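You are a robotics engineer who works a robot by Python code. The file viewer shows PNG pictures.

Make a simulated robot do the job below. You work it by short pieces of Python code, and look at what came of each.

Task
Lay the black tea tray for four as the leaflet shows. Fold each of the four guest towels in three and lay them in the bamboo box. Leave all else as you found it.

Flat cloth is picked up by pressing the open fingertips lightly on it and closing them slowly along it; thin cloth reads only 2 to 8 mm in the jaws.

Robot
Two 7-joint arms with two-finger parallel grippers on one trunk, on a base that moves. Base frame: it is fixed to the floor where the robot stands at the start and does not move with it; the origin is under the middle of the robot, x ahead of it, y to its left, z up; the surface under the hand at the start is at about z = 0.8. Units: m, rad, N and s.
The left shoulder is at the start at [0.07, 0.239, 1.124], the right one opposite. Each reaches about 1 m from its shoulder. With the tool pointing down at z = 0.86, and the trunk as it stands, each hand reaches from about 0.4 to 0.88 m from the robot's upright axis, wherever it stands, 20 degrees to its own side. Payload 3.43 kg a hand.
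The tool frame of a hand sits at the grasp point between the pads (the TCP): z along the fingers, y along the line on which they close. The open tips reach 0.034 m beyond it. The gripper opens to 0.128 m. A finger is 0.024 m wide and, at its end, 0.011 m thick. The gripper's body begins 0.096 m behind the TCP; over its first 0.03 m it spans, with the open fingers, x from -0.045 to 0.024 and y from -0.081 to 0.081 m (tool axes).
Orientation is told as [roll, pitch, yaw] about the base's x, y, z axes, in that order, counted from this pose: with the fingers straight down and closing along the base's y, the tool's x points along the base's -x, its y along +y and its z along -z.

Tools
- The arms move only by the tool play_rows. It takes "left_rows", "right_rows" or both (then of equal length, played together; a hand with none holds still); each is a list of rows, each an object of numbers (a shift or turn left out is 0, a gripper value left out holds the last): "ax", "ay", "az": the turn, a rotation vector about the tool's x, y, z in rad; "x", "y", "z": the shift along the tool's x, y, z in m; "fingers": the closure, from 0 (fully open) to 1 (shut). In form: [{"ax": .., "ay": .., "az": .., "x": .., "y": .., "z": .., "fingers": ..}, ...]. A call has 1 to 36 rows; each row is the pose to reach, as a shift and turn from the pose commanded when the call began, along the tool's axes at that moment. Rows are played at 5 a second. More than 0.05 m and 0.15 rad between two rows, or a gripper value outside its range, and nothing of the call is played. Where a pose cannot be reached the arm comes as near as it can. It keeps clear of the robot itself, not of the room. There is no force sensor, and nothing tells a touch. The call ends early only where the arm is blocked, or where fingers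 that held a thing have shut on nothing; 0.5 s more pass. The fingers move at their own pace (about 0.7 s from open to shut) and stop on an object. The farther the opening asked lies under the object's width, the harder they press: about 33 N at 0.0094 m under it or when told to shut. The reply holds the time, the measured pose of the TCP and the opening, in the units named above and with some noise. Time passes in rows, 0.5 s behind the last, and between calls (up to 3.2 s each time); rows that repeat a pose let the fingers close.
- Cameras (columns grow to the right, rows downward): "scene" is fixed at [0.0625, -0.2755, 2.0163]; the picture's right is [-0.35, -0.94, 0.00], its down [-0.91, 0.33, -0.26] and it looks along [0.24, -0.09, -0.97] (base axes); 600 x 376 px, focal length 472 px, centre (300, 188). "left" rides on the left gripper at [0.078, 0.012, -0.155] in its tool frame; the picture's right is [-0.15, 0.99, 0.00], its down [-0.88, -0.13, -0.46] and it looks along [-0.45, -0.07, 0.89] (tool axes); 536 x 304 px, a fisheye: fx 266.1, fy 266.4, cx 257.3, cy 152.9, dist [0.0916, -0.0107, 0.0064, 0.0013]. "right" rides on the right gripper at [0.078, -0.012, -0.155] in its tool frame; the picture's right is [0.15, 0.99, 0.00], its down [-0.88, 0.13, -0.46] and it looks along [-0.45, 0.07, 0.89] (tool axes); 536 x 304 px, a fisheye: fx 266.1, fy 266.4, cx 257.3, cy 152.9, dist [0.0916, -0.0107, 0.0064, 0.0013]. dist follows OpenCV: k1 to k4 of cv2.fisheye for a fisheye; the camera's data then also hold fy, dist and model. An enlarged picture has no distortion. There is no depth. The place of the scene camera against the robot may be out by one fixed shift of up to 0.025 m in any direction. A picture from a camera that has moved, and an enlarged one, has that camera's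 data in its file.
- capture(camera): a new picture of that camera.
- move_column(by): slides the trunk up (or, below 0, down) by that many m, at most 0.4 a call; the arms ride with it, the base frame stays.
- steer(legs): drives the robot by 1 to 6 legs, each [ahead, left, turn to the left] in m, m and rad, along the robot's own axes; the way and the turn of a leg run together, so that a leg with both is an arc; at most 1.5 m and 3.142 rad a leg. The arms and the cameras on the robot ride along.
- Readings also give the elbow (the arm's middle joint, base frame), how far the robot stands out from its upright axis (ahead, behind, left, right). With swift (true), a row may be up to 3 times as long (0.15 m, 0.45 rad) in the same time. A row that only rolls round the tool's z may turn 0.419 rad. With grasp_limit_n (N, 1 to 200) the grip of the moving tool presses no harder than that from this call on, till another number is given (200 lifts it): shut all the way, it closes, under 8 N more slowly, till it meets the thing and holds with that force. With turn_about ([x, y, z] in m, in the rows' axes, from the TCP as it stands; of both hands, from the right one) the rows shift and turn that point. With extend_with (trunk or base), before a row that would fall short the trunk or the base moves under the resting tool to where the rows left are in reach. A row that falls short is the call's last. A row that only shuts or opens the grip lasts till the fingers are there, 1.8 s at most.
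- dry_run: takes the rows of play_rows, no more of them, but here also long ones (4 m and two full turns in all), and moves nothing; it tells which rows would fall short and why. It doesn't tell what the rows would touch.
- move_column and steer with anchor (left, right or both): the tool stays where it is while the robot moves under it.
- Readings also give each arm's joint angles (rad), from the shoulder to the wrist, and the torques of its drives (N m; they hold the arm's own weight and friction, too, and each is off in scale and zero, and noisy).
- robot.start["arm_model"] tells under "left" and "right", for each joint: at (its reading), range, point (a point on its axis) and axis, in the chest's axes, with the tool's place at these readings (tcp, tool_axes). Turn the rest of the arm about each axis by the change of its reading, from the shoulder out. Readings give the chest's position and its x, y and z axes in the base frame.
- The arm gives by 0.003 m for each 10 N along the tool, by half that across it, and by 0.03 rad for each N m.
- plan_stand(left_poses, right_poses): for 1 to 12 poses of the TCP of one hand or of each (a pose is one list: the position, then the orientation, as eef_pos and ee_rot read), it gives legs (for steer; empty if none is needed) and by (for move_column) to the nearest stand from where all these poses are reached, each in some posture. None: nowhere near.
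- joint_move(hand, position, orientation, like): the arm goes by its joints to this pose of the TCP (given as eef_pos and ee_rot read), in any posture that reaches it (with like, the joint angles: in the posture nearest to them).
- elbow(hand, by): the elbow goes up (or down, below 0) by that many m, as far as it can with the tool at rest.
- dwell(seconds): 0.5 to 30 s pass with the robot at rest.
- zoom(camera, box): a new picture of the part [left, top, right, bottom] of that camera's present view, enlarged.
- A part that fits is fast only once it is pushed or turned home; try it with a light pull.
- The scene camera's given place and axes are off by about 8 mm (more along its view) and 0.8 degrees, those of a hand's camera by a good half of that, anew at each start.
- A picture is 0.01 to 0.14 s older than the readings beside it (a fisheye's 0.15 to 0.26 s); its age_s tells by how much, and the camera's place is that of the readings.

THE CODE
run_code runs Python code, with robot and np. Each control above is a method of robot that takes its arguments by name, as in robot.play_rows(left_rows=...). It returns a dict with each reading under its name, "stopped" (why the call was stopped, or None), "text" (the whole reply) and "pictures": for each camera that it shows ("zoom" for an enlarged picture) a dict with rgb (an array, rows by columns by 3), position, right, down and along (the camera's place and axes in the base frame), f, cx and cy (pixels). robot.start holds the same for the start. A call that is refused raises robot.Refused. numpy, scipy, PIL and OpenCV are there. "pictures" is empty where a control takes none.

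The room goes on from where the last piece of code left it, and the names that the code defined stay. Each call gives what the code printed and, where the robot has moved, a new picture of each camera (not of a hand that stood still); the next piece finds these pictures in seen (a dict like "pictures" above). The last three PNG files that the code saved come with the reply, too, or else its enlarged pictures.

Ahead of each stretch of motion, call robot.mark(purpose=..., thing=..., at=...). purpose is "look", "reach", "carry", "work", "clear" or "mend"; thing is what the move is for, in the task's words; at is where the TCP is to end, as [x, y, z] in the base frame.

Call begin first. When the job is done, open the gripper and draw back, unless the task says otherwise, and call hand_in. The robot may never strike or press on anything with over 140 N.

Request:
begin()

```text
The code runs in /workdir/runs/start0.
t: 0.0
left_eef_pos: [0.6858, -0.0125, 1.0656]
left_ee_rot: [0.002, 0.002, 0.002]
left_finger_gap: 0.128
left_joint angles: [1.888, 0.115, -1.632, 1.119, 1.866, -1.684, 1.012]
left_joint torques: [33.46, 1.75, 8.39, -1.96, 0.06, -0.1, 0.18]
left_elbow: [0.478, 0.256, 1.256]
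right_eef_pos: [0.3798, -0.5765, 1.0]
right_ee_rot: [0.002, 0.0, 0.0]
right_finger_gap: 0.128
right_joint angles: [0.291, 2.026, -0.374, 2.023, 1.948, -1.34, 0.258]
right_joint torques: [6.05, 31.63, 9.92, -4.41, 0.26, -0.16, -0.05]
right_elbow: [0.048, -0.629, 1.303]
trunk travel left (down, up): [-0.604, 0.336]
robot x, y, heading: [0.0013, -0.0009, 0.001]
stands out: [0.74, 0.3, 0.33, 0.71]
chest position: [0.0038, -0.0024, 1.1235]
chest axes: [[1.0, 0.0001, -0.0034], [-0.0001, 1.0, 0.0021], [0.0034, -0.0021, 1.0]]
at 0 s; pictures: scene, right, left
```

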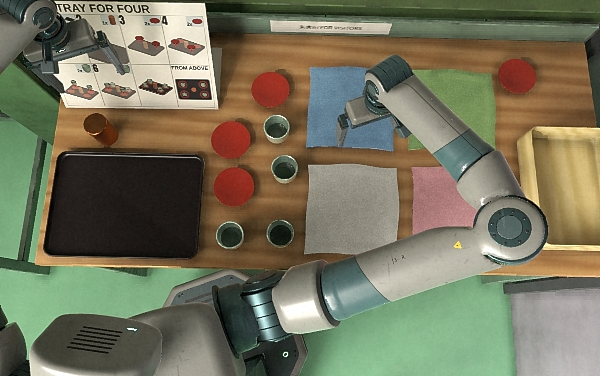

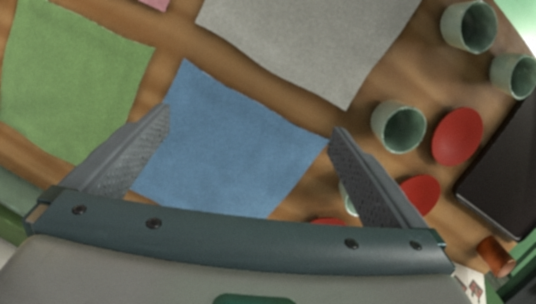

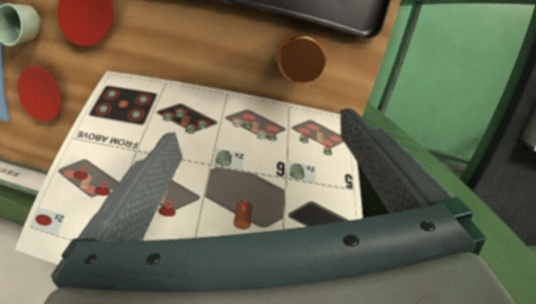

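```python
from PIL import Image
import json
print({k:v for k,v in robot.start.items() if k not in ('pictures','text','arm_model')})
print(robot.start['arm_model'])
for k,p in robot.start['pictures'].items():
    print(k,{a:b for a,b in p.items() if a!='rgb'})
z=robot.zoom(camera='scene',box=[45,0,225,112])
z=robot.zoom(camera='left',box=[10,60,400,290])
```

```text
{'stopped': None, 't': 0.0, 'left_eef_pos': [0.6858, -0.0125, 1.0656], 'left_ee_rot': [0.002, 0.002, 0.002], 'left_finger_gap': 0.128, 'left_joint angles': [1.888, 0.115, -1.632, 1.119, 1.866, -1.684, 1.012], 'left_joint torques': [33.46, 1.75, 8.39, -1.96, 0.06, -0.1, 0.18], 'left_elbow': [0.478, 0.256, 1.256], 'right_eef_pos': [0.3798, -0.5765, 1.0], 'right_ee_rot': [0.002, 0.0, 0.0], 'right_finger_gap': 0.128, 'right_joint angles': [0.291, 2.026, -0.374, 2.023, 1.948, -1.34, 0.258], 'right_joint torques': [6.05, 31.63, 9.92, -4.41, 0.26, -0.16, -0.05], 'right_elbow': [0.048, -0.629, 1.303], 'trunk travel left (down, up)': [-0.604, 0.336], 'robot x, y, heading': [0.0013, -0.0009, 0.001], 'stands out': [0.74, 0.3, 0.33, 0.71], 'chest position': [0.0038, -0.0024, 1.1235], 'chest axes': [[1.0, 0.0001, -0.0034], [-0.0001, 1.0, 0.0021], [0.0034, -0.0021, 1.0]]}
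{'left': {'at': [1.88897, 0.11449, -1.63276, 1.11928, 1.86523, -1.68354, 1.01299], 'range': [[-1.15192, 2.96706], [-0.40143, 2.56563], [-2.56563, 2.56563], [0.03491, 2.51327], [-2.86234, 2.86234], [-2.00713, 2.00713], [-3.00197, 3.00197]], 'point': [[0.0662, 0.1657, 0.0002], [0.0662, 0.2418, 0.0001], [0.1873, 0.2566, 0.0404], [0.4742, 0.2587, 0.1338], [0.5567, 0.1855, 0.156], [0.6772, -0.0073, 0.1831], [0.6775, -0.0074, 0.1281]], 'axis': [[0.0, -1.0, 0.0021], [-0.316, 0.002, 0.9488], [-0.9426, -0.1149, -0.3137], [0.3087, 0.0595, -0.9493], [-0.5263, 0.8421, -0.1183], [-0.8478, -0.5303, -0.0032], [-0.0059, 0.0033, 1.0]], 'slides': [False, False, False, False, False, False, False], 'tcp': [0.6785, -0.008, -0.0529], 'tool_axes': [[-1.0, -0.0011, -0.0059], [-0.0011, 1.0, -0.0033], [0.0059, -0.0033, -1.0]]}, 'right': {'at': [0.29182, 2.02598, -0.3728, 2.02319, 1.94709, -1.34059, 0.25866], 'range': [[-1.15192, 2.96706], [-0.40143, 2.56563], [-2.56563, 2.56563], [0.03491, 2.51327], [-2.86234, 2.86234], [-2.00713, 2.00713], [-3.00197, 3.00197]], 'point': [[0.0662, -0.1609, 0.0009], [0.0662, -0.2371, 0.0011], [0.0498, -0.3524, 0.0554], [0.0436, -0.6267, 0.1808], [0.1555, -0.6286, 0.1686], [0.3713, -0.5718, 0.1178], [0.3717, -0.5719, 0.0628]], 'axis': [[0.0, -1.0, 0.0021], [-0.9568, -0.0006, -0.2909], [-0.1279, -0.8973, 0.4226], [0.1051, 0.4114, 0.9054], [0.9429, 0.2481, -0.2222], [0.2553, -0.9669, 0.0038], [0.0068, -0.0021, -1.0]], 'slides': [False, False, False, False, False, False, False], 'tcp': [0.3729, -0.5723, -0.1182], 'tool_axes': [[-1.0, 0.0005, -0.0068], [0.0005, 1.0, -0.0021], [0.0068, -0.0021, -1.0]]}}
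scene {'position': array([ 0.0625, -0.2755,  2.0163]), 'right': array([-0.3453, -0.9385,  0.    ]), 'down': array([-0.9061,  0.3334, -0.2605]), 'along': array([ 0.2445, -0.09  , -0.9655]), 'f': 472.5, 'cx': 300.0, 'cy': 188.0, 'age_s': 0.094}
right {'position': array([ 0.3026, -0.5874,  1.1556]), 'right': array([-0.1462,  0.9893,  0.0017]), 'down': array([0.8812, 0.1295, 0.4547]), 'along': array([ 0.4497,  0.068 , -0.8907]), 'f': 266.1, 'cx': 257.3, 'cy': 152.9, 'fy': 266.4, 'dist': array([ 0.0916, -0.0107,  0.0064,  0.0013]), 'model': 'fisheye', 'age_s': 0.18}
left {'position': array([ 0.6086, -0.0018,  1.2206]), 'right': array([ 1.453e-01,  9.894e-01, -1.000e-04]), 'down': array([ 0.8817, -0.1294,  0.4537]), 'along': array([ 0.4489, -0.066 , -0.8912]), 'f': 266.1, 'cx': 257.3, 'cy': 152.9, 'fy': 266.4, 'dist': array([ 0.0916, -0.0107,  0.0064,  0.0013]), 'model': 'fisheye', 'age_s': 0.202}
at 0 s; pictures: 002_zoom.png, 003_zoom.png
```

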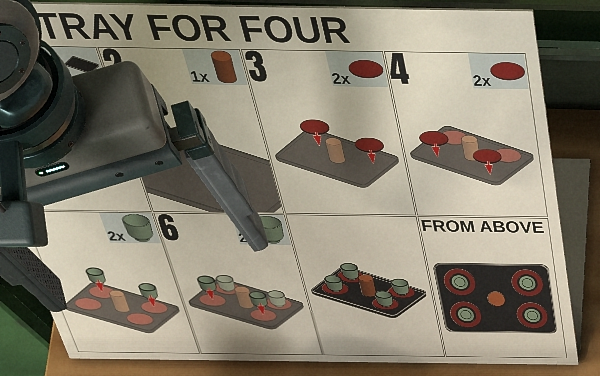

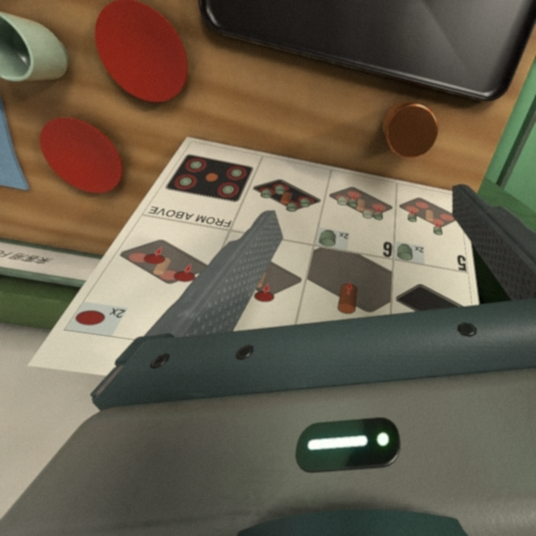

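```python
def zs(cam,box,name=None):
    z=robot.zoom(camera=cam,box=box)['pictures']['zoom']
    if name: Image.fromarray(z['rgb']).save(name)
    return z
zA=zs('scene',[120,55,220,115]); zB=zs('scene',[120,5,220,67]); zC=zs('scene',[50,50,150,112])
```

```text
at 0 s; pictures: 004_zoom.png, 005_zoom.png, 006_zoom.png
```

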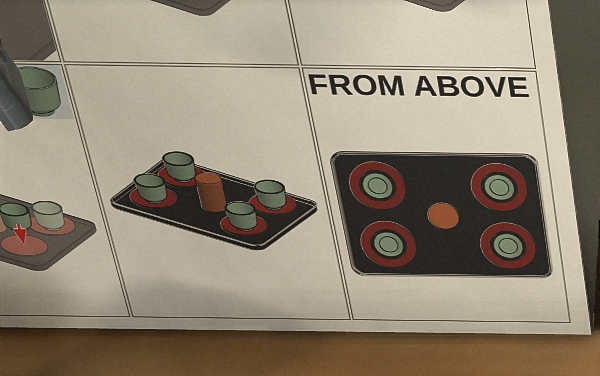

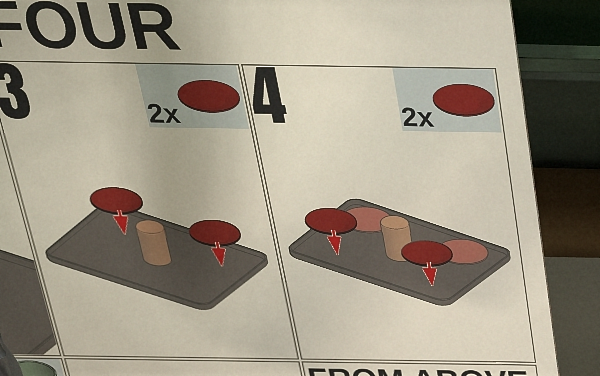

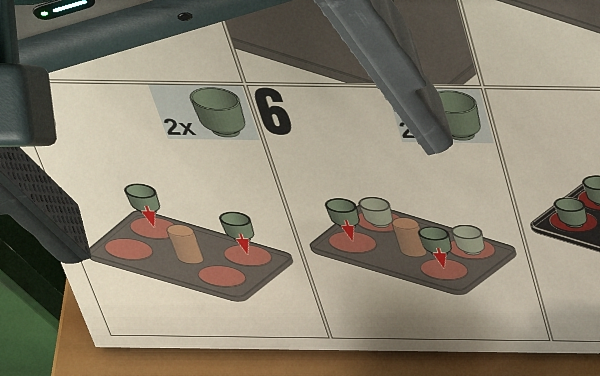

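```python
z1=zs('scene',[30,100,310,276]); z2=zs('scene',[180,55,340,155]); z3=zs('scene',[180,155,340,255])
```

```text
at 0 s; pictures: 007_zoom.png, 008_zoom.png, 009_zoom.png
```

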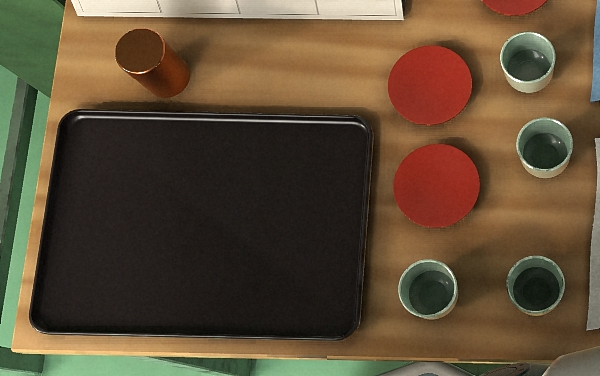

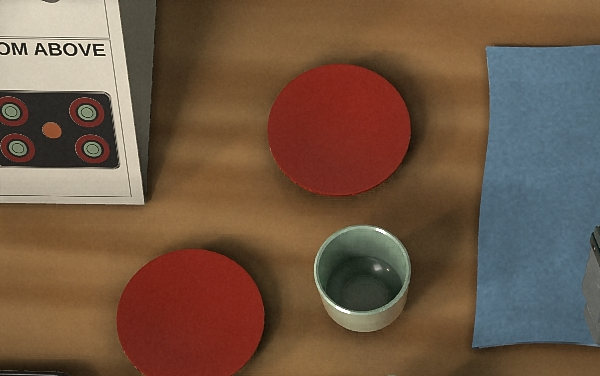

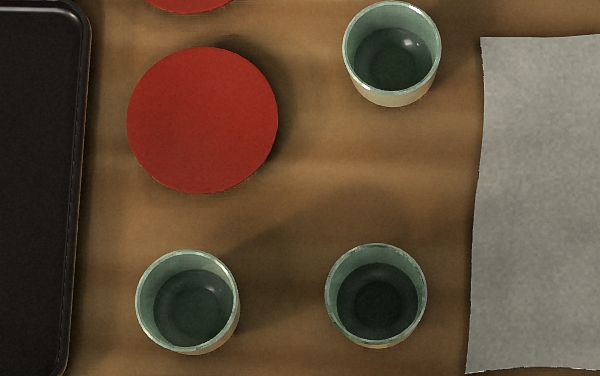

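```python
z4=zs('scene',[290,50,600,270]); z5=zs('scene',[440,40,600,140]); z6=zs('scene',[260,0,410,60])
```

```text
at 0 s; pictures: 010_zoom.png, 011_zoom.png, 012_zoom.png
```

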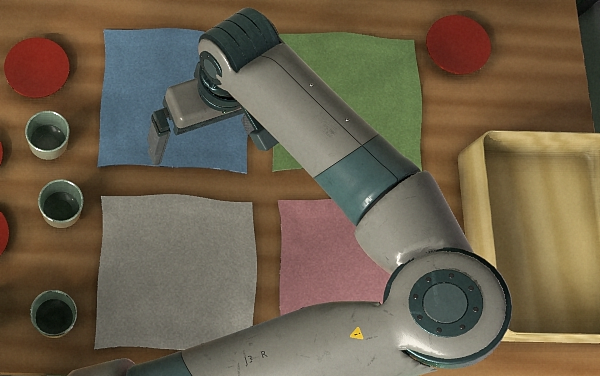

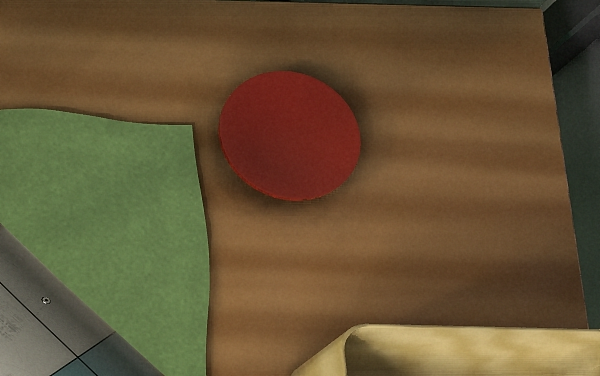

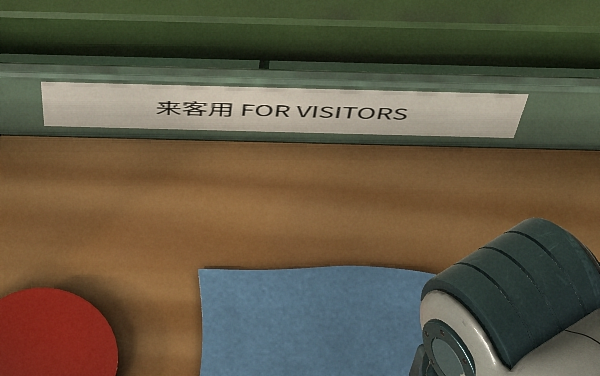

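```python
import cv2
from scipy.spatial.transform import Rotation as Rot
def ray(p,u,v):
    if p.get('model')=='fisheye':
        K=np.array([[p['f'],0,p['cx']],[0,p['fy'],p['cy']],[0,0,1.]])
        xy=cv2.fisheye.undistortPoints(np.array([[[u,v]]],float),K,np.array(p['dist'],float))[0,0]
    else:
        xy=[(u-p['cx'])/p['f'],(v-p['cy'])/p.get('fy',p['f'])]
    d=np.array(p['right'])*xy[0]+np.array(p['down'])*xy[1]+np.array(p['along'])
    return np.array(p['position']),d/np.linalg.norm(d)
def hit(p,u,v,z):
    o,d=ray(p,u,v); return o+d*(z-o[2])/d[2]
def proj(p,P):
    P=np.asarray(P,float); sh=P.shape[:-1]; Q=P.reshape(-1,3)-np.array(p['position'])
    M=np.array([p['right'],p['down'],p['along']]); c=Q@M.T
    if p.get('model')=='fisheye':
        r=np.hypot(c[:,0],c[:,1]); th=np.arctan2(r,c[:,2]); k=p['dist']
        td=th*(1+k[0]*th**2+k[1]*th**4+k[2]*th**6+k[3]*th**8); s=td/np.maximum(r,1e-9)
        uv=np.stack([p['f']*c[:,0]*s+p['cx'],p['fy']*c[:,1]*s+p['cy']],1)
    else:
        uv=np.stack([p['f']*c[:,0]/c[:,2]+p['cx'],p.get('fy',p['f'])*c[:,1]/c[:,2]+p['cy']],1)
    return uv.reshape(sh+(2,))
def tri(*obs):
    A=np.zeros((3,3));b=np.zeros(3);rs=[]
    for p,u,v in obs:
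        o,d=ray(p,u,v);M=np.eye(3)-np.outer(d,d);A+=M;b+=M@o;rs.append((o,M))
    X=np.linalg.solve(A,b)
    return X,[round(float(np.linalg.norm(M@(X-o))),4) for o,M in rs]
S0=robot.start['pictures']['scene'];R0=robot.start['pictures']['right'];L0=robot.start['pictures']['left']
np.set_printoptions(precision=4,suppress=True)
print({a:b for a,b in z1.items() if a!='rgb'})
zr1=zs('right',[0,0,268,230]); zr2=zs('right',[268,0,536,280]); zl1=zs('left',[0,0,268,200])
```

```text
{'position': array([ 0.0625, -0.2755,  2.0163]), 'right': array([-0.3453, -0.9385,  0.    ]), 'down': array([-0.9061,  0.3334, -0.2605]), 'along': array([ 0.2445, -0.09  , -0.9655]), 'f': 1009.4, 'cx': 577.7, 'cy': 188.0, 'age_s': 0.094}
at 0 s; pictures: 013_zoom.png, 014_zoom.png, 015_zoom.png
```

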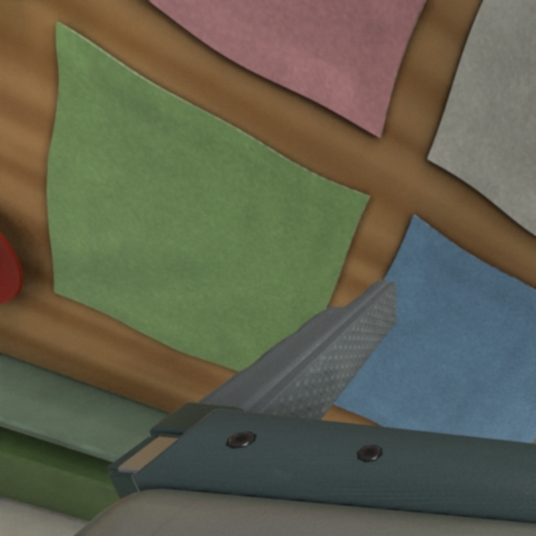

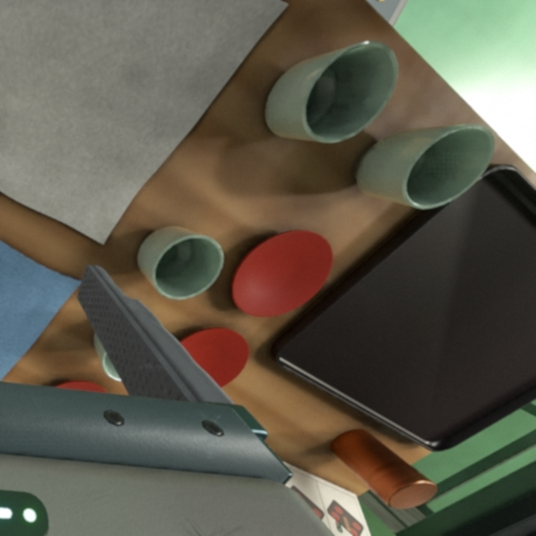

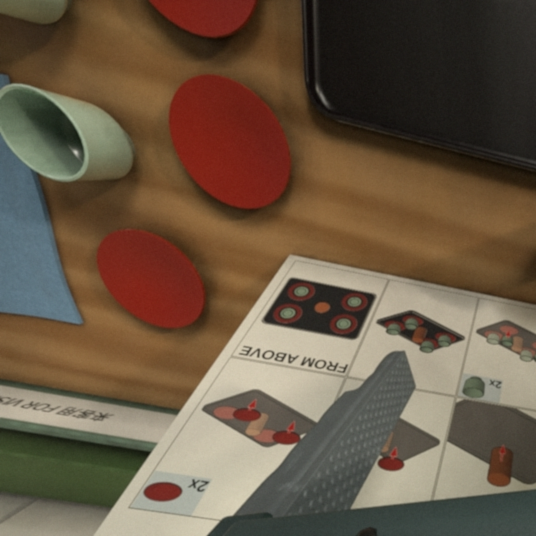

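```python
pairs=[((z4,247,173),(zr1,414,214)),((z4,272,171),(zr1,370,196)),((z4,279,200),(zr1,381,137)),((z4,252,203),(zr1,428,158)),((z4,415,40),(zr1,55,291)),((z4,102,197),(zr2,104,243)),((z4,94,349),(zr2,287,2)),((z4,104,30),(zl1,82,323)),((z4,98,166),(zl1,7,75))]
for a,b in pairs:
    print(tri(a,b),hit(*a,0.8),hit(*b,0.8))
```

```text
(array([ 0.3459, -0.6392,  0.909 ]), [0.0118, 0.0118]) [ 0.3801 -0.6636  0.8   ] [ 0.3566 -0.677   0.8   ]
(array([ 0.3227, -0.6419,  0.989 ]), [0.0056, 0.0056]) [ 0.3694 -0.7023  0.8   ] [ 0.347  -0.7164  0.8   ]
(array([ 0.3004, -0.6663,  0.8978]), [0.0063, 0.0063]) [ 0.3211 -0.6932  0.8   ] [ 0.2991 -0.7054  0.8   ]
(array([ 0.312 , -0.6402,  0.8697]), [0.0109, 0.0109]) [ 0.3313 -0.6513  0.8   ] [ 0.3091 -0.6658  0.8   ]
(array([ 0.4823, -1.0072,  0.8211]), [0.0094, 0.0094]) [ 0.4995 -1.0193  0.8   ] [ 0.4831 -1.0333  0.8   ]
(array([ 0.4134, -0.4351,  0.784 ]), [0.013, 0.013]) [ 0.4223 -0.4327  0.8   ] [ 0.3958 -0.4438  0.8   ]
(array([ 0.1876, -0.3468,  0.8014]), [0.0168, 0.0168]) [ 0.2018 -0.3375  0.8   ] [ 0.1736 -0.3561  0.8   ]
(array([ 0.6763, -0.5308,  0.8158]), [0.0107, 0.0107]) [ 0.6962 -0.5385  0.8   ] [ 0.669  -0.5413  0.8   ]
(array([ 0.459 , -0.4365,  0.8192]), [0.009, 0.009]) [ 0.4731 -0.4449  0.8   ] [ 0.446  -0.4485  0.8   ]
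at 0 s; pictures: none, as the robot has not moved
```

```python
zg1=zs('scene',[325,90,425,153]); zg2=zs('scene',[500,115,600,260]); zg3=zs('scene',[30,25,140,94])
for h in ('left','right'):
    c=np.array(robot.start[h+'_eef_pos'])
    for s in (1,-1):
        P=c+[0,s*0.0695,-0.034]
        print(h,s,proj(zg1 if h=='right' else zg3,P), proj(robot.start['pictures'][h],P))
```

```text
left 1 [206.6661 414.633 ] [347.1003 120.1441]
left -1 [530.5876 310.1951] [172.4978 143.796 ]
right 1 [125.3943 354.0201] [341.6221 143.2434]
right -1 [449.3485 240.4251] [167.4734 119.5933]
at 0 s; pictures: 016_zoom.png, 017_zoom.png, 018_zoom.png
```

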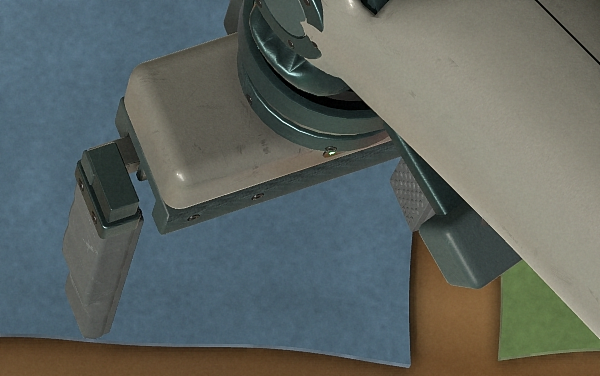

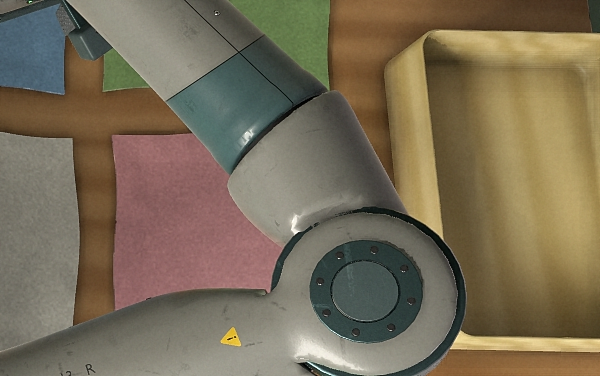

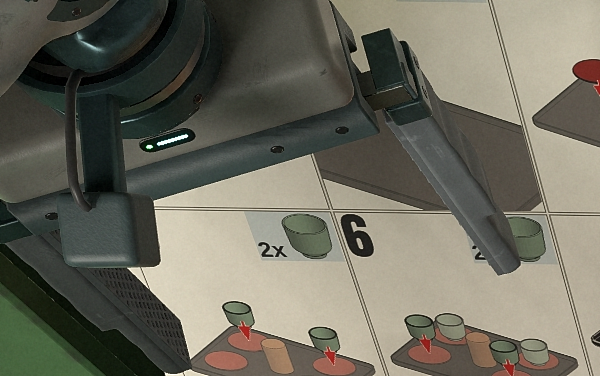

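```python
zfr=zs('right',[150,40,360,220]); zfl=zs('left',[150,40,370,220])
for h,z in (('left',zfl),('right',zfr)):
    c=np.array(robot.start[h+'_eef_pos'])
    for s in (1,-1):
        for dx in (-0.006,0.006):
            print(h,s,dx,proj(z,c+[dx,s*0.064,-0.034]),proj(z,c+[dx,s*0.075,-0.034]))
print({a:b for a,b in zfl.items() if a!='rgb'})
```

```text
left 1 -0.006 [450.301  236.4013] [483.844  231.7738]
left 1 0.006 [450.3512 269.7545] [482.9978 265.3708]
left -1 -0.006 [ 77.4222 287.8426] [ 46.8047 292.0665]
left -1 0.006 [ 87.0028 318.5436] [ 57.1324 322.5545]
right 1 -0.006 [465.5953 287.2865] [497.6699 291.7263]
right 1 0.006 [455.5402 319.489 ] [486.8343 323.7024]
right -1 -0.006 [ 74.4818 233.1476] [ 39.254  228.2713]
right -1 0.006 [ 74.4083 268.1745] [ 40.1217 263.5582]
{'position': array([ 0.6086, -0.0018,  1.2206]), 'right': array([ 0.1453,  0.9894, -0.0001]), 'down': array([ 0.8817, -0.1294,  0.4537]), 'along': array([ 0.4489, -0.066 , -0.8912]), 'f': 591.9, 'cx': 260.6, 'cy': 326.2, 'age_s': 0.202}
at 0 s; pictures: 019_zoom.png, 020_zoom.png
```

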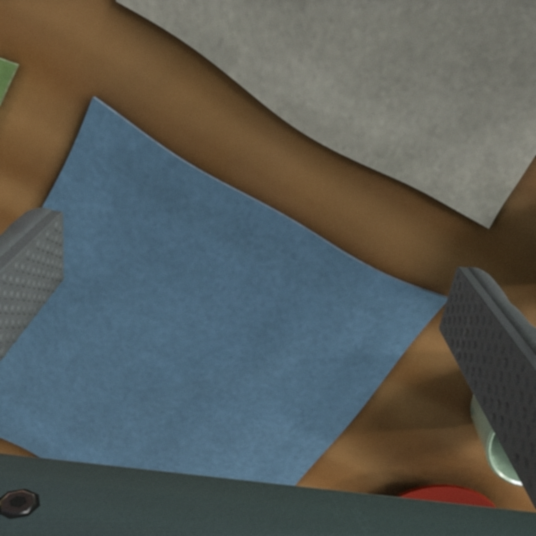

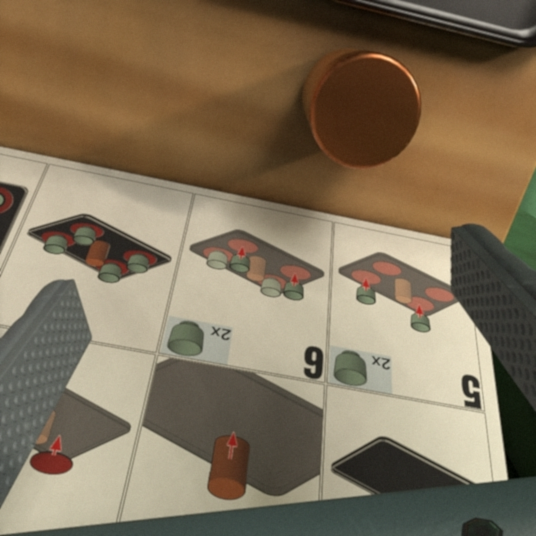

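```python
from scipy.optimize import least_squares
RD=np.diag([-1.,1,-1])
def Rm(rpy): return Rot.from_euler('xyz',rpy).as_matrix()@RD
def rpy_of(R): return Rot.from_matrix(R@RD).as_euler('xyz')
CAL={'scene':np.zeros(6),'left':np.zeros(6),'right':np.zeros(6)}
def cal(p,cam,d=None):
    d=CAL[cam] if d is None else d
    M=np.array([p['right'],p['down'],p['along']]).T
    U,_,Vt=np.linalg.svd(M);M=U@Vt
    M2=M@Rot.from_rotvec(d[3:]).as_matrix()
    q=dict(p);q['position']=np.array(p['position'])+M@d[:3];q['right'],q['down'],q['along']=M2.T
    return q
def toolpt(h,loc,rd=None):
    rd=rd or robot.start
    return np.array(rd[h+'_eef_pos'])+Rm(rd[h+'_ee_rot'])@np.array(loc)
KN=[('right',zfr,63,212,toolpt('right',[0.012,-0.064,0.034])),('right',zfr,64,280,toolpt('right',[-0.012,-0.064,0.034])),
('right',zfr,459,267,toolpt('right',[0.012,0.064,0.034])),('right',zfr,440,328,toolpt('right',[-0.012,0.064,0.034])),
('left',zfl,74,280,toolpt('left',[0.012,-0.064,0.034])),('left',zfl,92,340,toolpt('left',[-0.012,-0.064,0.034])),
('left',zfl,451,228,toolpt('left',[0.012,0.064,0.034])),('left',zfl,451,292,toolpt('left',[-0.012,0.064,0.034])),
('scene',zg1,108,333,toolpt('right',[0.012,0.064,0.034])),('scene',zg3,499,275,toolpt('left',[0.012,-0.064,0.034])),('scene',zg3,190,372,toolpt('left',[0.012,0.064,0.034])),('scene',zg1,415,232,toolpt('right',[0.012,-0.064,0.034]))]
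# points on the table (towel corners)
TP={'blueNR':[('scene',zg1,410,367),('right',zr1,414,214),('right',zfr,94,97)],
'greenNL':[('scene',zg1,499,360),('right',zr1,370,196),('right',zfr,18,64)],
'pinkFL':[('scene',zg2,112,135),('right',zr1,381,137)],
'greyFR':[('scene',zg2,72,139),('right',zr1,428,158)],
'greenFR':[('scene',z5,192,125),('right',zr1,55,291)],
'greyFL':[('scene',z3,481,38),('right',zr2,104,243),('right',zfr,490,228)],
'greyNL':[('scene',z3,467,373),('right',zr2,287,2)],
'blueFL':[('scene',z2,486,46),('left',zl1,82,323)],
'blueNL':[('scene',z2,472,347),('left',zl1,7,75),('right',zfr,447,297)]}
FP={'leafNR':[('scene',z2,144,204),('left',zl1,291,255)],
 'caddyTop':[('scene',z1,140,50),('left',zfl,364,109),('right',zr2,413,494)],
 'leafX1':[('scene',zC,245,84),('left',zfl,325,383)],
 'leafX2':[('scene',zA,61,63),('left',zfl,156,354)],
 'leafB1':[('scene',zC,329,338),('left',zfl,332,222)],
 'leafB2':[('scene',zA,131,317),('left',zfl,193,195)],
 'leafB3':[('scene',zA,352,319),('left',zfl,48,166)],
 'leafCad':[('scene',zA,443,216),('left',zl1,322,308)]}
def BA(verbose=True):
    tn=list(TP);fn=list(FP)
    x0=np.concatenate([CAL['scene'],CAL['left'],CAL['right'],[0.8]]+[hit(cal(TP[k][-1][1],TP[k][-1][0]),*TP[k][-1][2:],0.8)[:2] for k in tn]+[tri(*[(cal(p,c),u,v) for c,p,u,v in FP[k]])[0] for k in fn])
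    def res(x,lab=None):
        D={'scene':x[:6],'left':x[6:12],'right':x[12:18]};r=[]
        def ob(c,p,u,v,P,name):
            q=cal(p,c,D[c]);e=proj(q,P)-[u,v];dist=np.linalg.norm(P-q['position'])
            sig=np.hypot(1.3,0.0007*p['f']/dist)
            r.extend(e/sig)
            if lab is not None: lab.append((name,c,(e*dist/p['f']*1000).round(1)))
        for c,p,u,v,P in KN: ob(c,p,u,v,P,'kn')
        i=19
        for k in tn:
            for c,p,u,v in TP[k]: ob(c,p,u,v,np.array([x[i],x[i+1],x[18]]),k)
            i+=2
        for k in fn:
            for c,p,u,v in FP[k]: ob(c,p,u,v,x[i:i+3],k)
            i+=3
        r.extend(x[:3]/0.016);r.extend(x[3:6]/0.012)
        for j in (6,12): r.extend(x[j:j+3]/0.004);r.extend(x[j+3:j+6]/0.007)
        return np.array(r)
    s=least_squares(res,x0,loss='soft_l1',f_scale=2);x=s.x
    CAL.update(scene=x[:6],left=x[6:12],right=x[12:18])
    cov=np.linalg.inv(s.jac.T@s.jac)
    lab=[];res(x,lab)
    print(CAL,'ztab',x[18],np.sqrt(cov[18,18]))
    if verbose:
        for l in lab: print(l)
    out={};i=19
    for k in tn: out[k]=np.array([x[i],x[i+1],x[18]]);i+=2
    for k in fn: out[k]=x[i:i+3];i+=3
    return out
PT=BA();print(PT)
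```

```text
{'scene': array([ 0.0034,  0.0077, -0.0022, -0.0103,  0.0107, -0.0151]), 'left': array([-0.0001, -0.0026, -0.0006, -0.0008,  0.    , -0.0054]), 'right': array([ 0.0024,  0.0008, -0.0009, -0.0034,  0.0056,  0.0041])} ztab 0.8008643911225568 0.0017829784717884856
('kn', 'right', array([ 0.2, -0.3]))
('kn', 'right', array([0. , 0.4]))
('kn', 'right', array([-0. , -0.5]))
('kn', 'right', array([-0.2,  0.7]))
('kn', 'left', array([-0.1, -0.7]))
('kn', 'left', array([ 0.2, -0.4]))
('kn', 'left', array([-0.1, -0.3]))
('kn', 'left', array([-0.2,  0.5]))
('kn', 'scene', array([ 2.3, -0.2]))
('kn', 'scene', array([-2.2,  0.8]))
('kn', 'scene', array([ 0.5, -1.5]))
('kn', 'scene', array([-0.8,  0.3]))
('blueNR', 'scene', array([ 0. , -0.5]))
('blueNR', 'right', array([0.4, 0.4]))
('blueNR', 'right', array([ 0.1, -0.7]))
('greenNL', 'scene', array([-0.1, -0.4]))
('greenNL', 'right', array([-0.1, -0.5]))
('greenNL', 'right', array([ 0.2, -0.2]))
('pinkFL', 'scene', array([-0.8,  0.2]))
('pinkFL', 'right', array([-0.6, -0.1]))
('greyFR', 'scene', array([ 0.1, -0.2]))
('greyFR', 'right', array([ 0.2, -0.1]))
('greenFR', 'scene', array([0.2, 0.3]))
('greenFR', 'right', array([0.1, 0.8]))
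('greyFL', 'scene', array([-1.1, -0. ]))
('greyFL', 'right', array([-0.6,  0.6]))
('greyFL', 'right', array([-0.5, -0.8]))
('greyNL', 'scene', array([0.3, 0.5]))
('greyNL', 'right', array([-0. ,  0.8]))
('blueFL', 'scene', array([0.2, 0.4]))
('blueFL', 'left', array([0.4, 1. ]))
('blueNL', 'scene', array([0.2, 0.4]))
('blueNL', 'left', array([-1.2,  0.9]))
('blueNL', 'right', array([0.5, 0.4]))
('leafNR', 'scene', array([-0. ,  0.1]))
('leafNR', 'left', array([-0.1,  0.3]))
('caddyTop', 'scene', array([0.6, 2.3]))
('caddyTop', 'left', array([-0. ,  0.6]))
('caddyTop', 'right', array([0.7, 0.6]))
('leafX1', 'scene', array([0.1, 0.5]))
('leafX1', 'left', array([-0. ,  0.7]))
('leafX2', 'scene', array([0. , 0.2]))
('leafX2', 'left', array([-0. ,  0.2]))
('leafB1', 'scene', array([ 0.1, -0.1]))
('leafB1', 'left', array([ 0.2, -0.2]))
('leafB2', 'scene', array([ 0.1, -0.3]))
('leafB2', 'left', array([ 0.3, -0.4]))
('leafB3', 'scene', array([ 0.1, -0.3]))
('leafB3', 'left', array([ 0.2, -0.5]))
('leafCad', 'scene', array([ 0. , -0.2]))
('leafCad', 'left', array([ 0.2, -0.5]))
{'blueNR': array([ 0.3576, -0.6716,  0.8009]), 'greenNL': array([ 0.3472, -0.7112,  0.8009]), 'pinkFL': array([ 0.2998, -0.7007,  0.8009]), 'greyFR': array([ 0.3097, -0.6606,  0.8009]), 'greenFR': array([ 0.4826, -1.0255,  0.8009]), 'greyFL': array([ 0.3978, -0.4386,  0.8009]), 'greyNL': array([ 0.1744, -0.3496,  0.8009]), 'blueFL': array([ 0.6699, -0.5419,  0.8009]), 'blueNL': array([ 0.4462, -0.4505,  0.8009]), 'leafNR': array([ 0.6304, -0.2592,  0.8029]), 'caddyTop': array([0.654 , 0.0465, 0.8867]), 'leafX1': array([0.8003, 0.0089, 0.9218]), 'leafX2': array([ 0.7648, -0.0855,  0.9245]), 'leafB1': array([0.7356, 0.03  , 0.8153]), 'leafB2': array([ 0.704 , -0.0638,  0.8103]), 'leafB3': array([ 0.6707, -0.1586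,  0.809 ]), 'leafCad': array([ 0.6797, -0.2149,  0.8586])}
at 0 s; pictures: none, as the robot has not moved
```

```python
ZT=0.800
sc=lambda p: cal(p,'scene')
a=hit(sc(z1),14,349,ZT); b=hit(sc(z1),560,361,ZT); print(a,b,np.degrees(np.arctan2(*(a-b)[[1,0]]))-90)
a=hit(sc(z6),0,135,ZT); b=hit(sc(z6),600,149,ZT); print(a,b,np.degrees(np.arctan2(*(a-b)[[1,0]]))-90)
a=hit(sc(z1),14,349,ZT); b=hit(sc(zg2),590,351,ZT); print(a,b,np.degrees(np.arctan2(*(a-b)[[1,0]]))-90)
TH=np.radians(-21.0)
def setTH(t):
    global TH,U,W
    TH=t;U=np.array([np.cos(t),np.sin(t),0]);W=np.array([-np.sin(t),np.cos(t),0])
setTH(TH)
def B(u,w,z): return U*u+W*w+np.array([0,0,z])
def T(P): P=np.asarray(P);return np.array([P@U,P@W,P[2]])
from PIL import ImageDraw
def ortho(pics,u0,u1,w0,w1,z,res=0.001,name=None,grid=0.05):
    us=np.arange(u1,u0,-res);ws=np.arange(w1,w0,-res)
    uu,ww=np.meshgrid(us,ws,indexing='ij');P=uu[...,None]*U+ww[...,None]*W+np.array([0,0,z])
    out=np.zeros(P.shape,np.uint8)
    for p in pics:
        uv=proj(p,P).astype(np.float32);h,w_=p['rgb'].shape[:2]
        ok=(uv[...,0]>=0)&(uv[...,0]<=w_-1)&(uv[...,1]>=0)&(uv[...,1]<=h-1)&((P-p['position'])@p['along']>0)
        im=cv2.remap(np.ascontiguousarray(p['rgb']),uv[...,0],uv[...,1],cv2.INTER_LINEAR);out[ok]=im[ok]
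    if name:
        I=Image.fromarray(out);d=ImageDraw.Draw(I,'RGBA')
        if grid:
            for u in np.arange(np.ceil(u0/grid)*grid,u1,grid):
                y=(u1-u)/res;d.line([0,y,I.width,y],fill=(255,255,255,60));d.text((2,y),'%.2f'%u,fill=(255,255,0))
            for w in np.arange(np.ceil(w0/grid)*grid,w1,grid):
                x=(w1-w)/res;d.line([x,0,x,I.height],fill=(255,255,255,60));d.text((x+1,2),'%.2f'%w,fill=(255,255,0))
        I.save(name)
    return out
o=ortho([sc(S0),sc(z4),sc(z1),sc(z2),sc(z3),sc(z5),sc(zg2)],0.15,0.95,-1.15,0.5,ZT,0.00125,'top.png')
```

```text
[0.3799 0.2997 0.8   ] [ 0.1509 -0.3063  0.8   ] -20.699131021751413
[ 0.8187 -0.4423  0.8   ] [ 0.6659 -0.8509  0.8   ] -20.511656354806817
[0.3799 0.2997 0.8   ] [-0.067  -1.0668  0.8   ] -18.11019551376164
at 0 s; pictures: top.png
```

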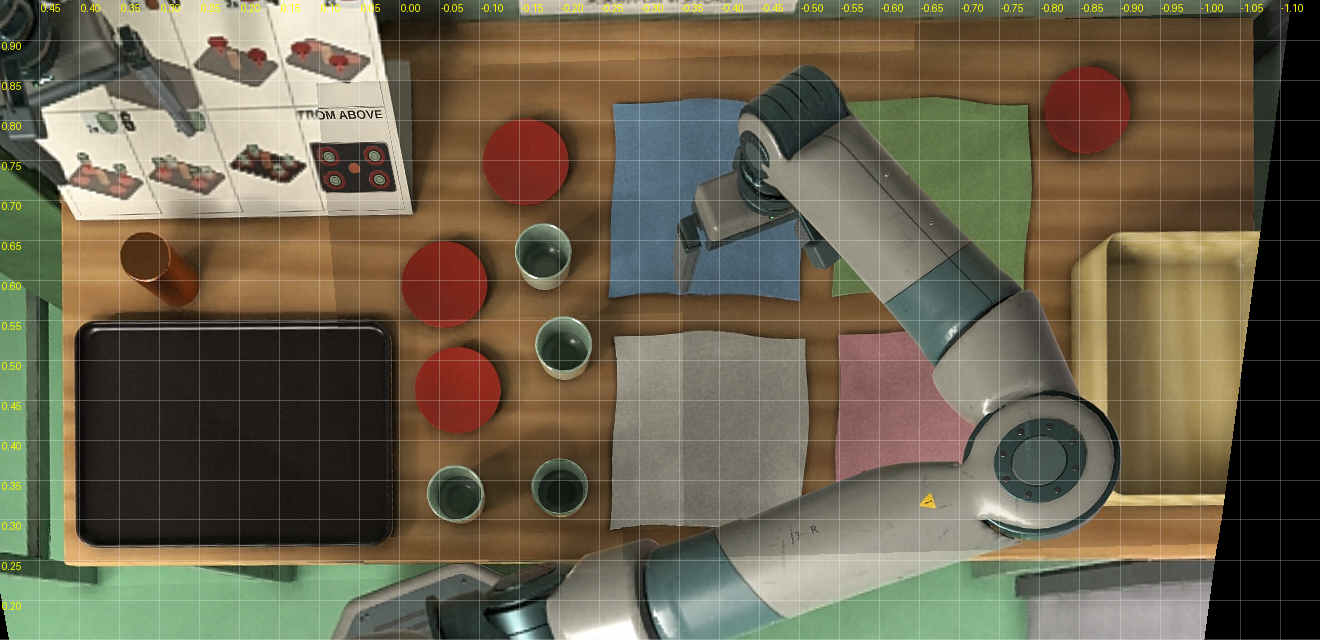

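```python
setTH(np.radians(-20.7))
def redmask(rgb):
    f=cv2.GaussianBlur(rgb,(0,0),1.0).astype(float)+1
    return ((f[...,0]/f[...,1]>2.35)&(f[...,0]>45)&(f[...,2]/f[...,1]>0.68)).astype(np.uint8)
def contour_at(mask,uv):
    mask=cv2.morphologyEx(mask,cv2.MORPH_CLOSE,np.ones((3,3),np.uint8))
    n,lab=cv2.connectedComponents(mask);l=lab[int(uv[1]),int(uv[0])]
    if l==0: return None
    cs,_=cv2.findContours((lab==l).astype(np.uint8),cv2.RETR_EXTERNAL,cv2.CHAIN_APPROX_NONE)
    c=max(cs,key=len)[:,0].astype(float);h,w=mask.shape
    return c[(c[:,0]>1)&(c[:,0]<w-2)&(c[:,1]>1)&(c[:,1]<h-2)]
def rays(p,uv):
    uv=np.asarray(uv,float)
    if p.get('model')=='fisheye':
        K=np.array([[p['f'],0,p['cx']],[0,p['fy'],p['cy']],[0,0,1.]])
        xy=cv2.fisheye.undistortPoints(uv[None].copy(),K,np.array(p['dist'],float))[0]
    else: xy=(uv-[p['cx'],p['cy']])/p['f']
    return xy[:,:1]*p['right']+xy[:,1:]*p['down']+p['along']
def hits(p,uv,z):
    d=rays(p,uv);return p['position']+d*((z-p['position'][2])/d[:,2])[:,None]
def fitcirc(obs,z0,fixz=False):
    P=hits(*obs[0],z0);c=P.mean(0);r=np.linalg.norm(P-c,axis=1).mean()
    def res(x):
        z=z0 if fixz else x[3]
        return np.concatenate([(np.linalg.norm(hits(p,uv,z)[:,:2]-x[:2],axis=1)-x[2]) for p,uv in obs])
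    s=least_squares(res,[c[0],c[1],r,z0],loss='cauchy',f_scale=0.001);x=s.x
    return np.array([x[0],x[1],z0 if fixz else x[3]]),x[2],np.median(np.abs(s.fun))
zl2=zs('left',[0,0,140,140]); zr3=zs('right',[360,0,536,190]); zsA=zs('scene',[190,110,300,215])
lc=lambda p: cal(p,'left'); rc=lambda p: cal(p,'right')
SA={'s1':B(0.46,-0.075,0.815),'s2':B(0.59,-0.06,0.815),'s3':B(0.745,-0.16,0.815),'s4':B(0.805,-0.85,0.815)}
for k,views in (('s1',[sc(z3),rc(zr3)]),('s2',[sc(zsA),lc(zl1)]),('s3',[sc(z2),lc(zl1)]),('s4',[sc(z5)])):
    obs=[(p,contour_at(redmask(p['rgb']),proj(p,SA[k]))) for p in views]
    c,r,e=fitcirc(obs,0.815,len(obs)==1);print(k,c,T(c),r,e)
```

```text
s1 [ 0.402  -0.2335  0.815 ] [ 0.4586 -0.0764  0.815 ] 0.05195028496951329 0.00033474891565825685
s2 [ 0.5291 -0.2654  0.8164] [ 0.5888 -0.0612  0.8164] 0.05132834451379115 0.0009519493577470929
s3 [ 0.634  -0.4128  0.8168] [ 0.739  -0.1621  0.8168] 0.05171361364945412 0.0004626353996378986
s4 [ 0.447  -1.0831  0.815 ] [ 0.801  -0.8552  0.815 ] 0.052203603161858 0.0002170667758227482
at 0 s; pictures: 021_zoom.png, 022_zoom.png, 023_zoom.png
```

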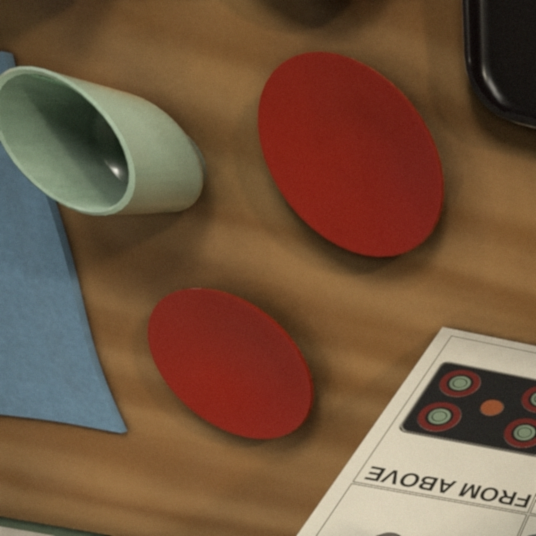

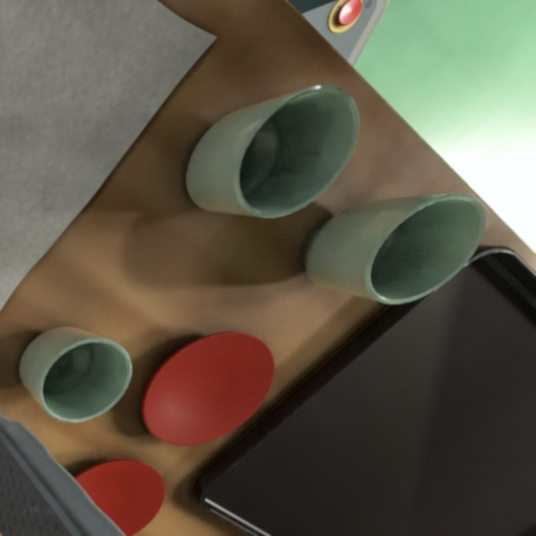

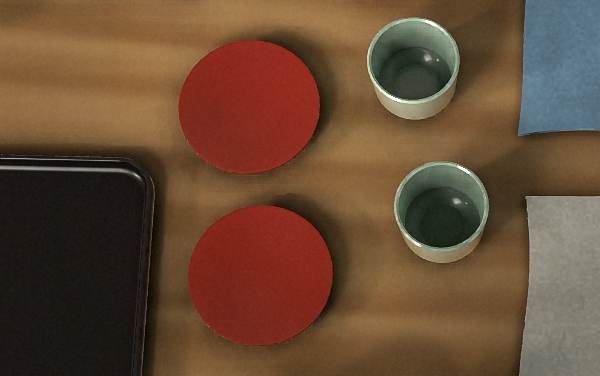

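```python
cups={'c1':[(sc(z3),[(135,300),(240,303),(187,250),(189,352)]),(rc(zr3),[(455,195),(485,218),(398,303),(366,278),(385,235),(455,273)])],
'c2':[(sc(z3),[(324,293),(427,295),(376,243),(376,343)]),(rc(zr3),[(320,86),(359,125),(275,217),(237,180),(255,130),(330,185)])],
'c3':[(sc(zsA),[(394,206),(489,207),(441,161),(441,252)]),(rc(zr3),[(100,338),(131,370),(75,421),(40,390)])],
'c4':[(sc(zsA),[(367,60),(460,61),(413,17),(413,104)]),(lc(zl2),[(20,67),(135,180),(105,215),(90,98),(45,190)])],
'caddy':[(lc(zfl),[(364,52),(421,106),(362,167),(308,110)]),(sc(z1),[(115,50),(165,50),(140,28),(140,73)]),(rc(zr2),[(390,501),(437,487),(413,480),(410,508)])]}
OBJ={}
for k,o in cups.items():
    c,r,e=fitcirc(o,0.86);OBJ[k]=c;print(k,c,T(c),r,e)
for k,views in (('s1',[sc(z3)]),('s2',[sc(zsA)]),('s3',[sc(z2)]),('s4',[sc(z5)])):
    obs=[(p,contour_at(redmask(p['rgb']),proj(p,SA[k]))) for p in views]
    c,r,e=fitcirc(obs,0.816,True);OBJ[k]=c;print(k,c,T(c),r,e)
# leaflet plane
P=np.array([PT[k] for k in PT if k.startswith('leaf')]);c0=P.mean(0);n=np.linalg.svd(P-c0)[2][2];n*=np.sign(n[2]);print(n,(P-c0)@n,[T(p) for p in P])
ex=PT['leafB3']-PT['leafB1'];ex-=n*(ex@n);ex/=np.linalg.norm(ex);ey=np.cross(n,ex)
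zP=zs('scene',[168,72,220,105])
g=np.arange(-0.07,0.07,0.00015);gy=np.arange(0.055,-0.055,-0.00015)
PP=PT['leafCad']+g[None,:,None]*ex+gy[:,None,None]*ey
uv=proj(sc(zP),PP).astype(np.float32);plan=cv2.remap(zP['rgb'],uv[...,0],uv[...,1],cv2.INTER_CUBIC);Image.fromarray(plan).save('plan.png')
zT=zs('scene',[35,140,215,266])
o=ortho([sc(zT)],0.24,0.58,-0.03,0.44,0.815,0.0005,'tray.png')
```

```text
c1 [ 0.2759 -0.1879  0.8561] [ 0.3245 -0.0782  0.8561] 0.0334960398781673 0.00027543321375949475
c2 [ 0.2389 -0.3073  0.8569] [ 0.3321 -0.203   0.8569] 0.03328734395076423 0.0002774673918187892
c3 [ 0.3952 -0.3722  0.8566] [ 0.5013 -0.2085  0.8566] 0.03367623437892789 0.00034394717771982913
c4 [ 0.5072 -0.3894  0.8579] [ 0.6121 -0.185   0.8579] 0.0337164228510339 0.0003249903903130083
caddy [0.6548 0.0461 0.8885] [0.5962 0.2746 0.8885] 0.029150209364901175 0.00039697071242836973
s1 [ 0.4016 -0.2336  0.816 ] [ 0.4583 -0.0765  0.816 ] 0.05182618423471513 0.0002866475393210888
s2 [ 0.5292 -0.2651  0.816 ] [ 0.5887 -0.0609  0.816 ] 0.0517764450618774 0.00026437110101355105
s3 [ 0.6345 -0.4129  0.816 ] [ 0.7395 -0.162   0.816 ] 0.05207321111539916 0.0002361032310892533
s4 [ 0.4466 -1.0824  0.816 ] [ 0.8004 -0.8547  0.816 ] 0.05216015742077497 0.00021689823632507765
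[-0.8127  0.2806  0.5107] [ 0.0001 -0.002   0.0016  0.0021 -0.0012 -0.0013  0.0008] [array([ 0.6813, -0.0196,  0.8029]), array([0.7455, 0.2912, 0.9218]), array([0.7457, 0.1903, 0.9245]), array([0.6775, 0.2881, 0.8153]), array([0.6811, 0.1892, 0.8103]), array([0.6835, 0.0887, 0.809 ]), array([0.7118, 0.0392, 0.8586])]
at 0 s; pictures: plan.png, tray.png
```

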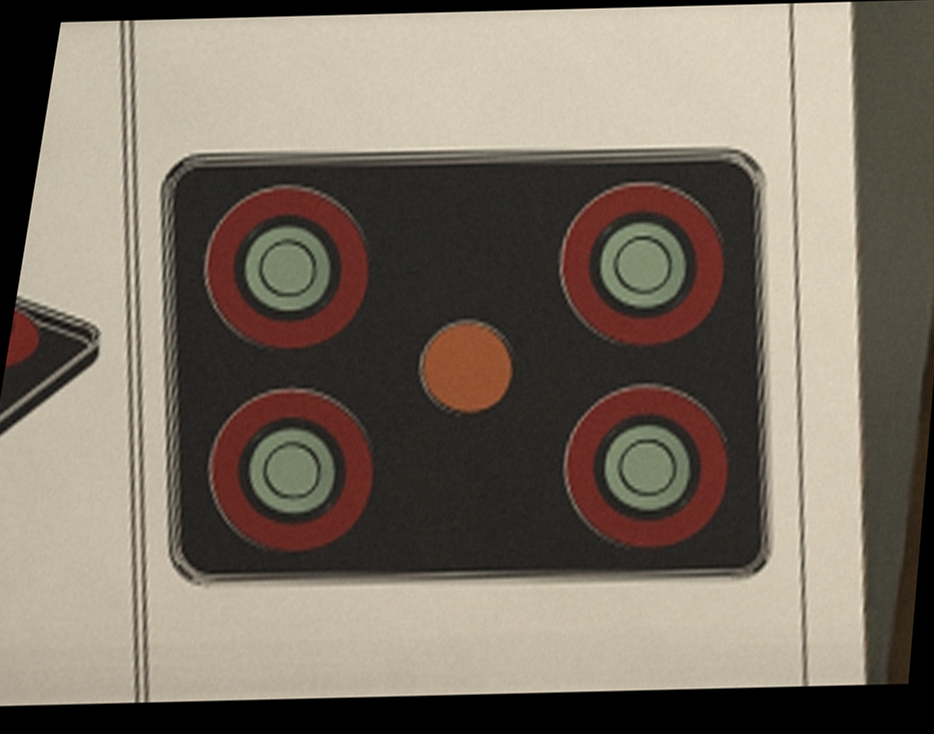

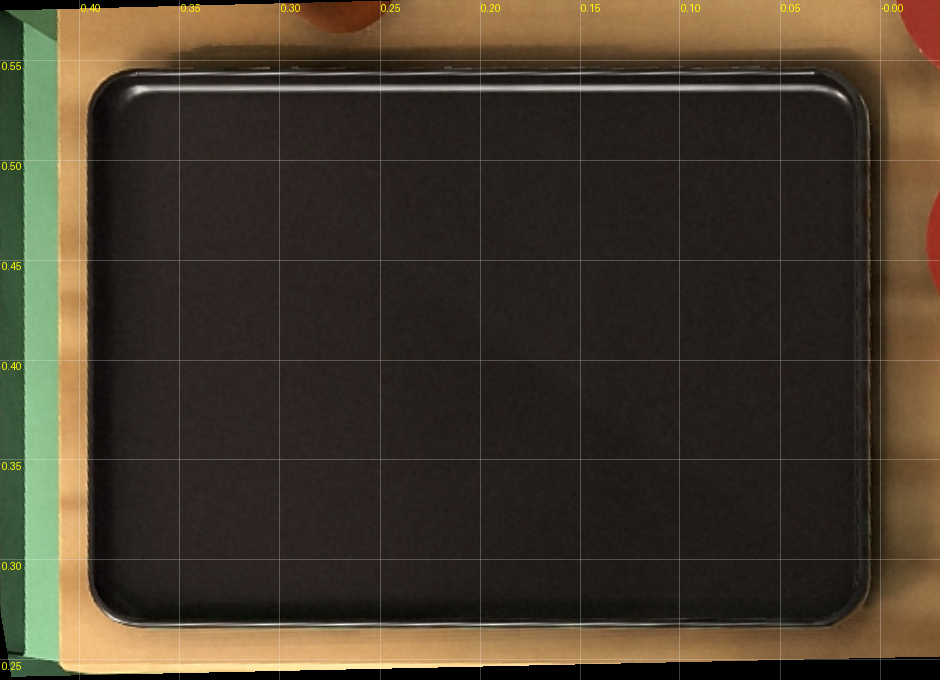

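```python
a=zs('scene',[400,230,600,376]); b=zs('scene',[0,230,330,376]); c=zs('scene',[450,0,600,130])
```

```text
at 0 s; pictures: 026_zoom.png, 027_zoom.png, 028_zoom.png
```

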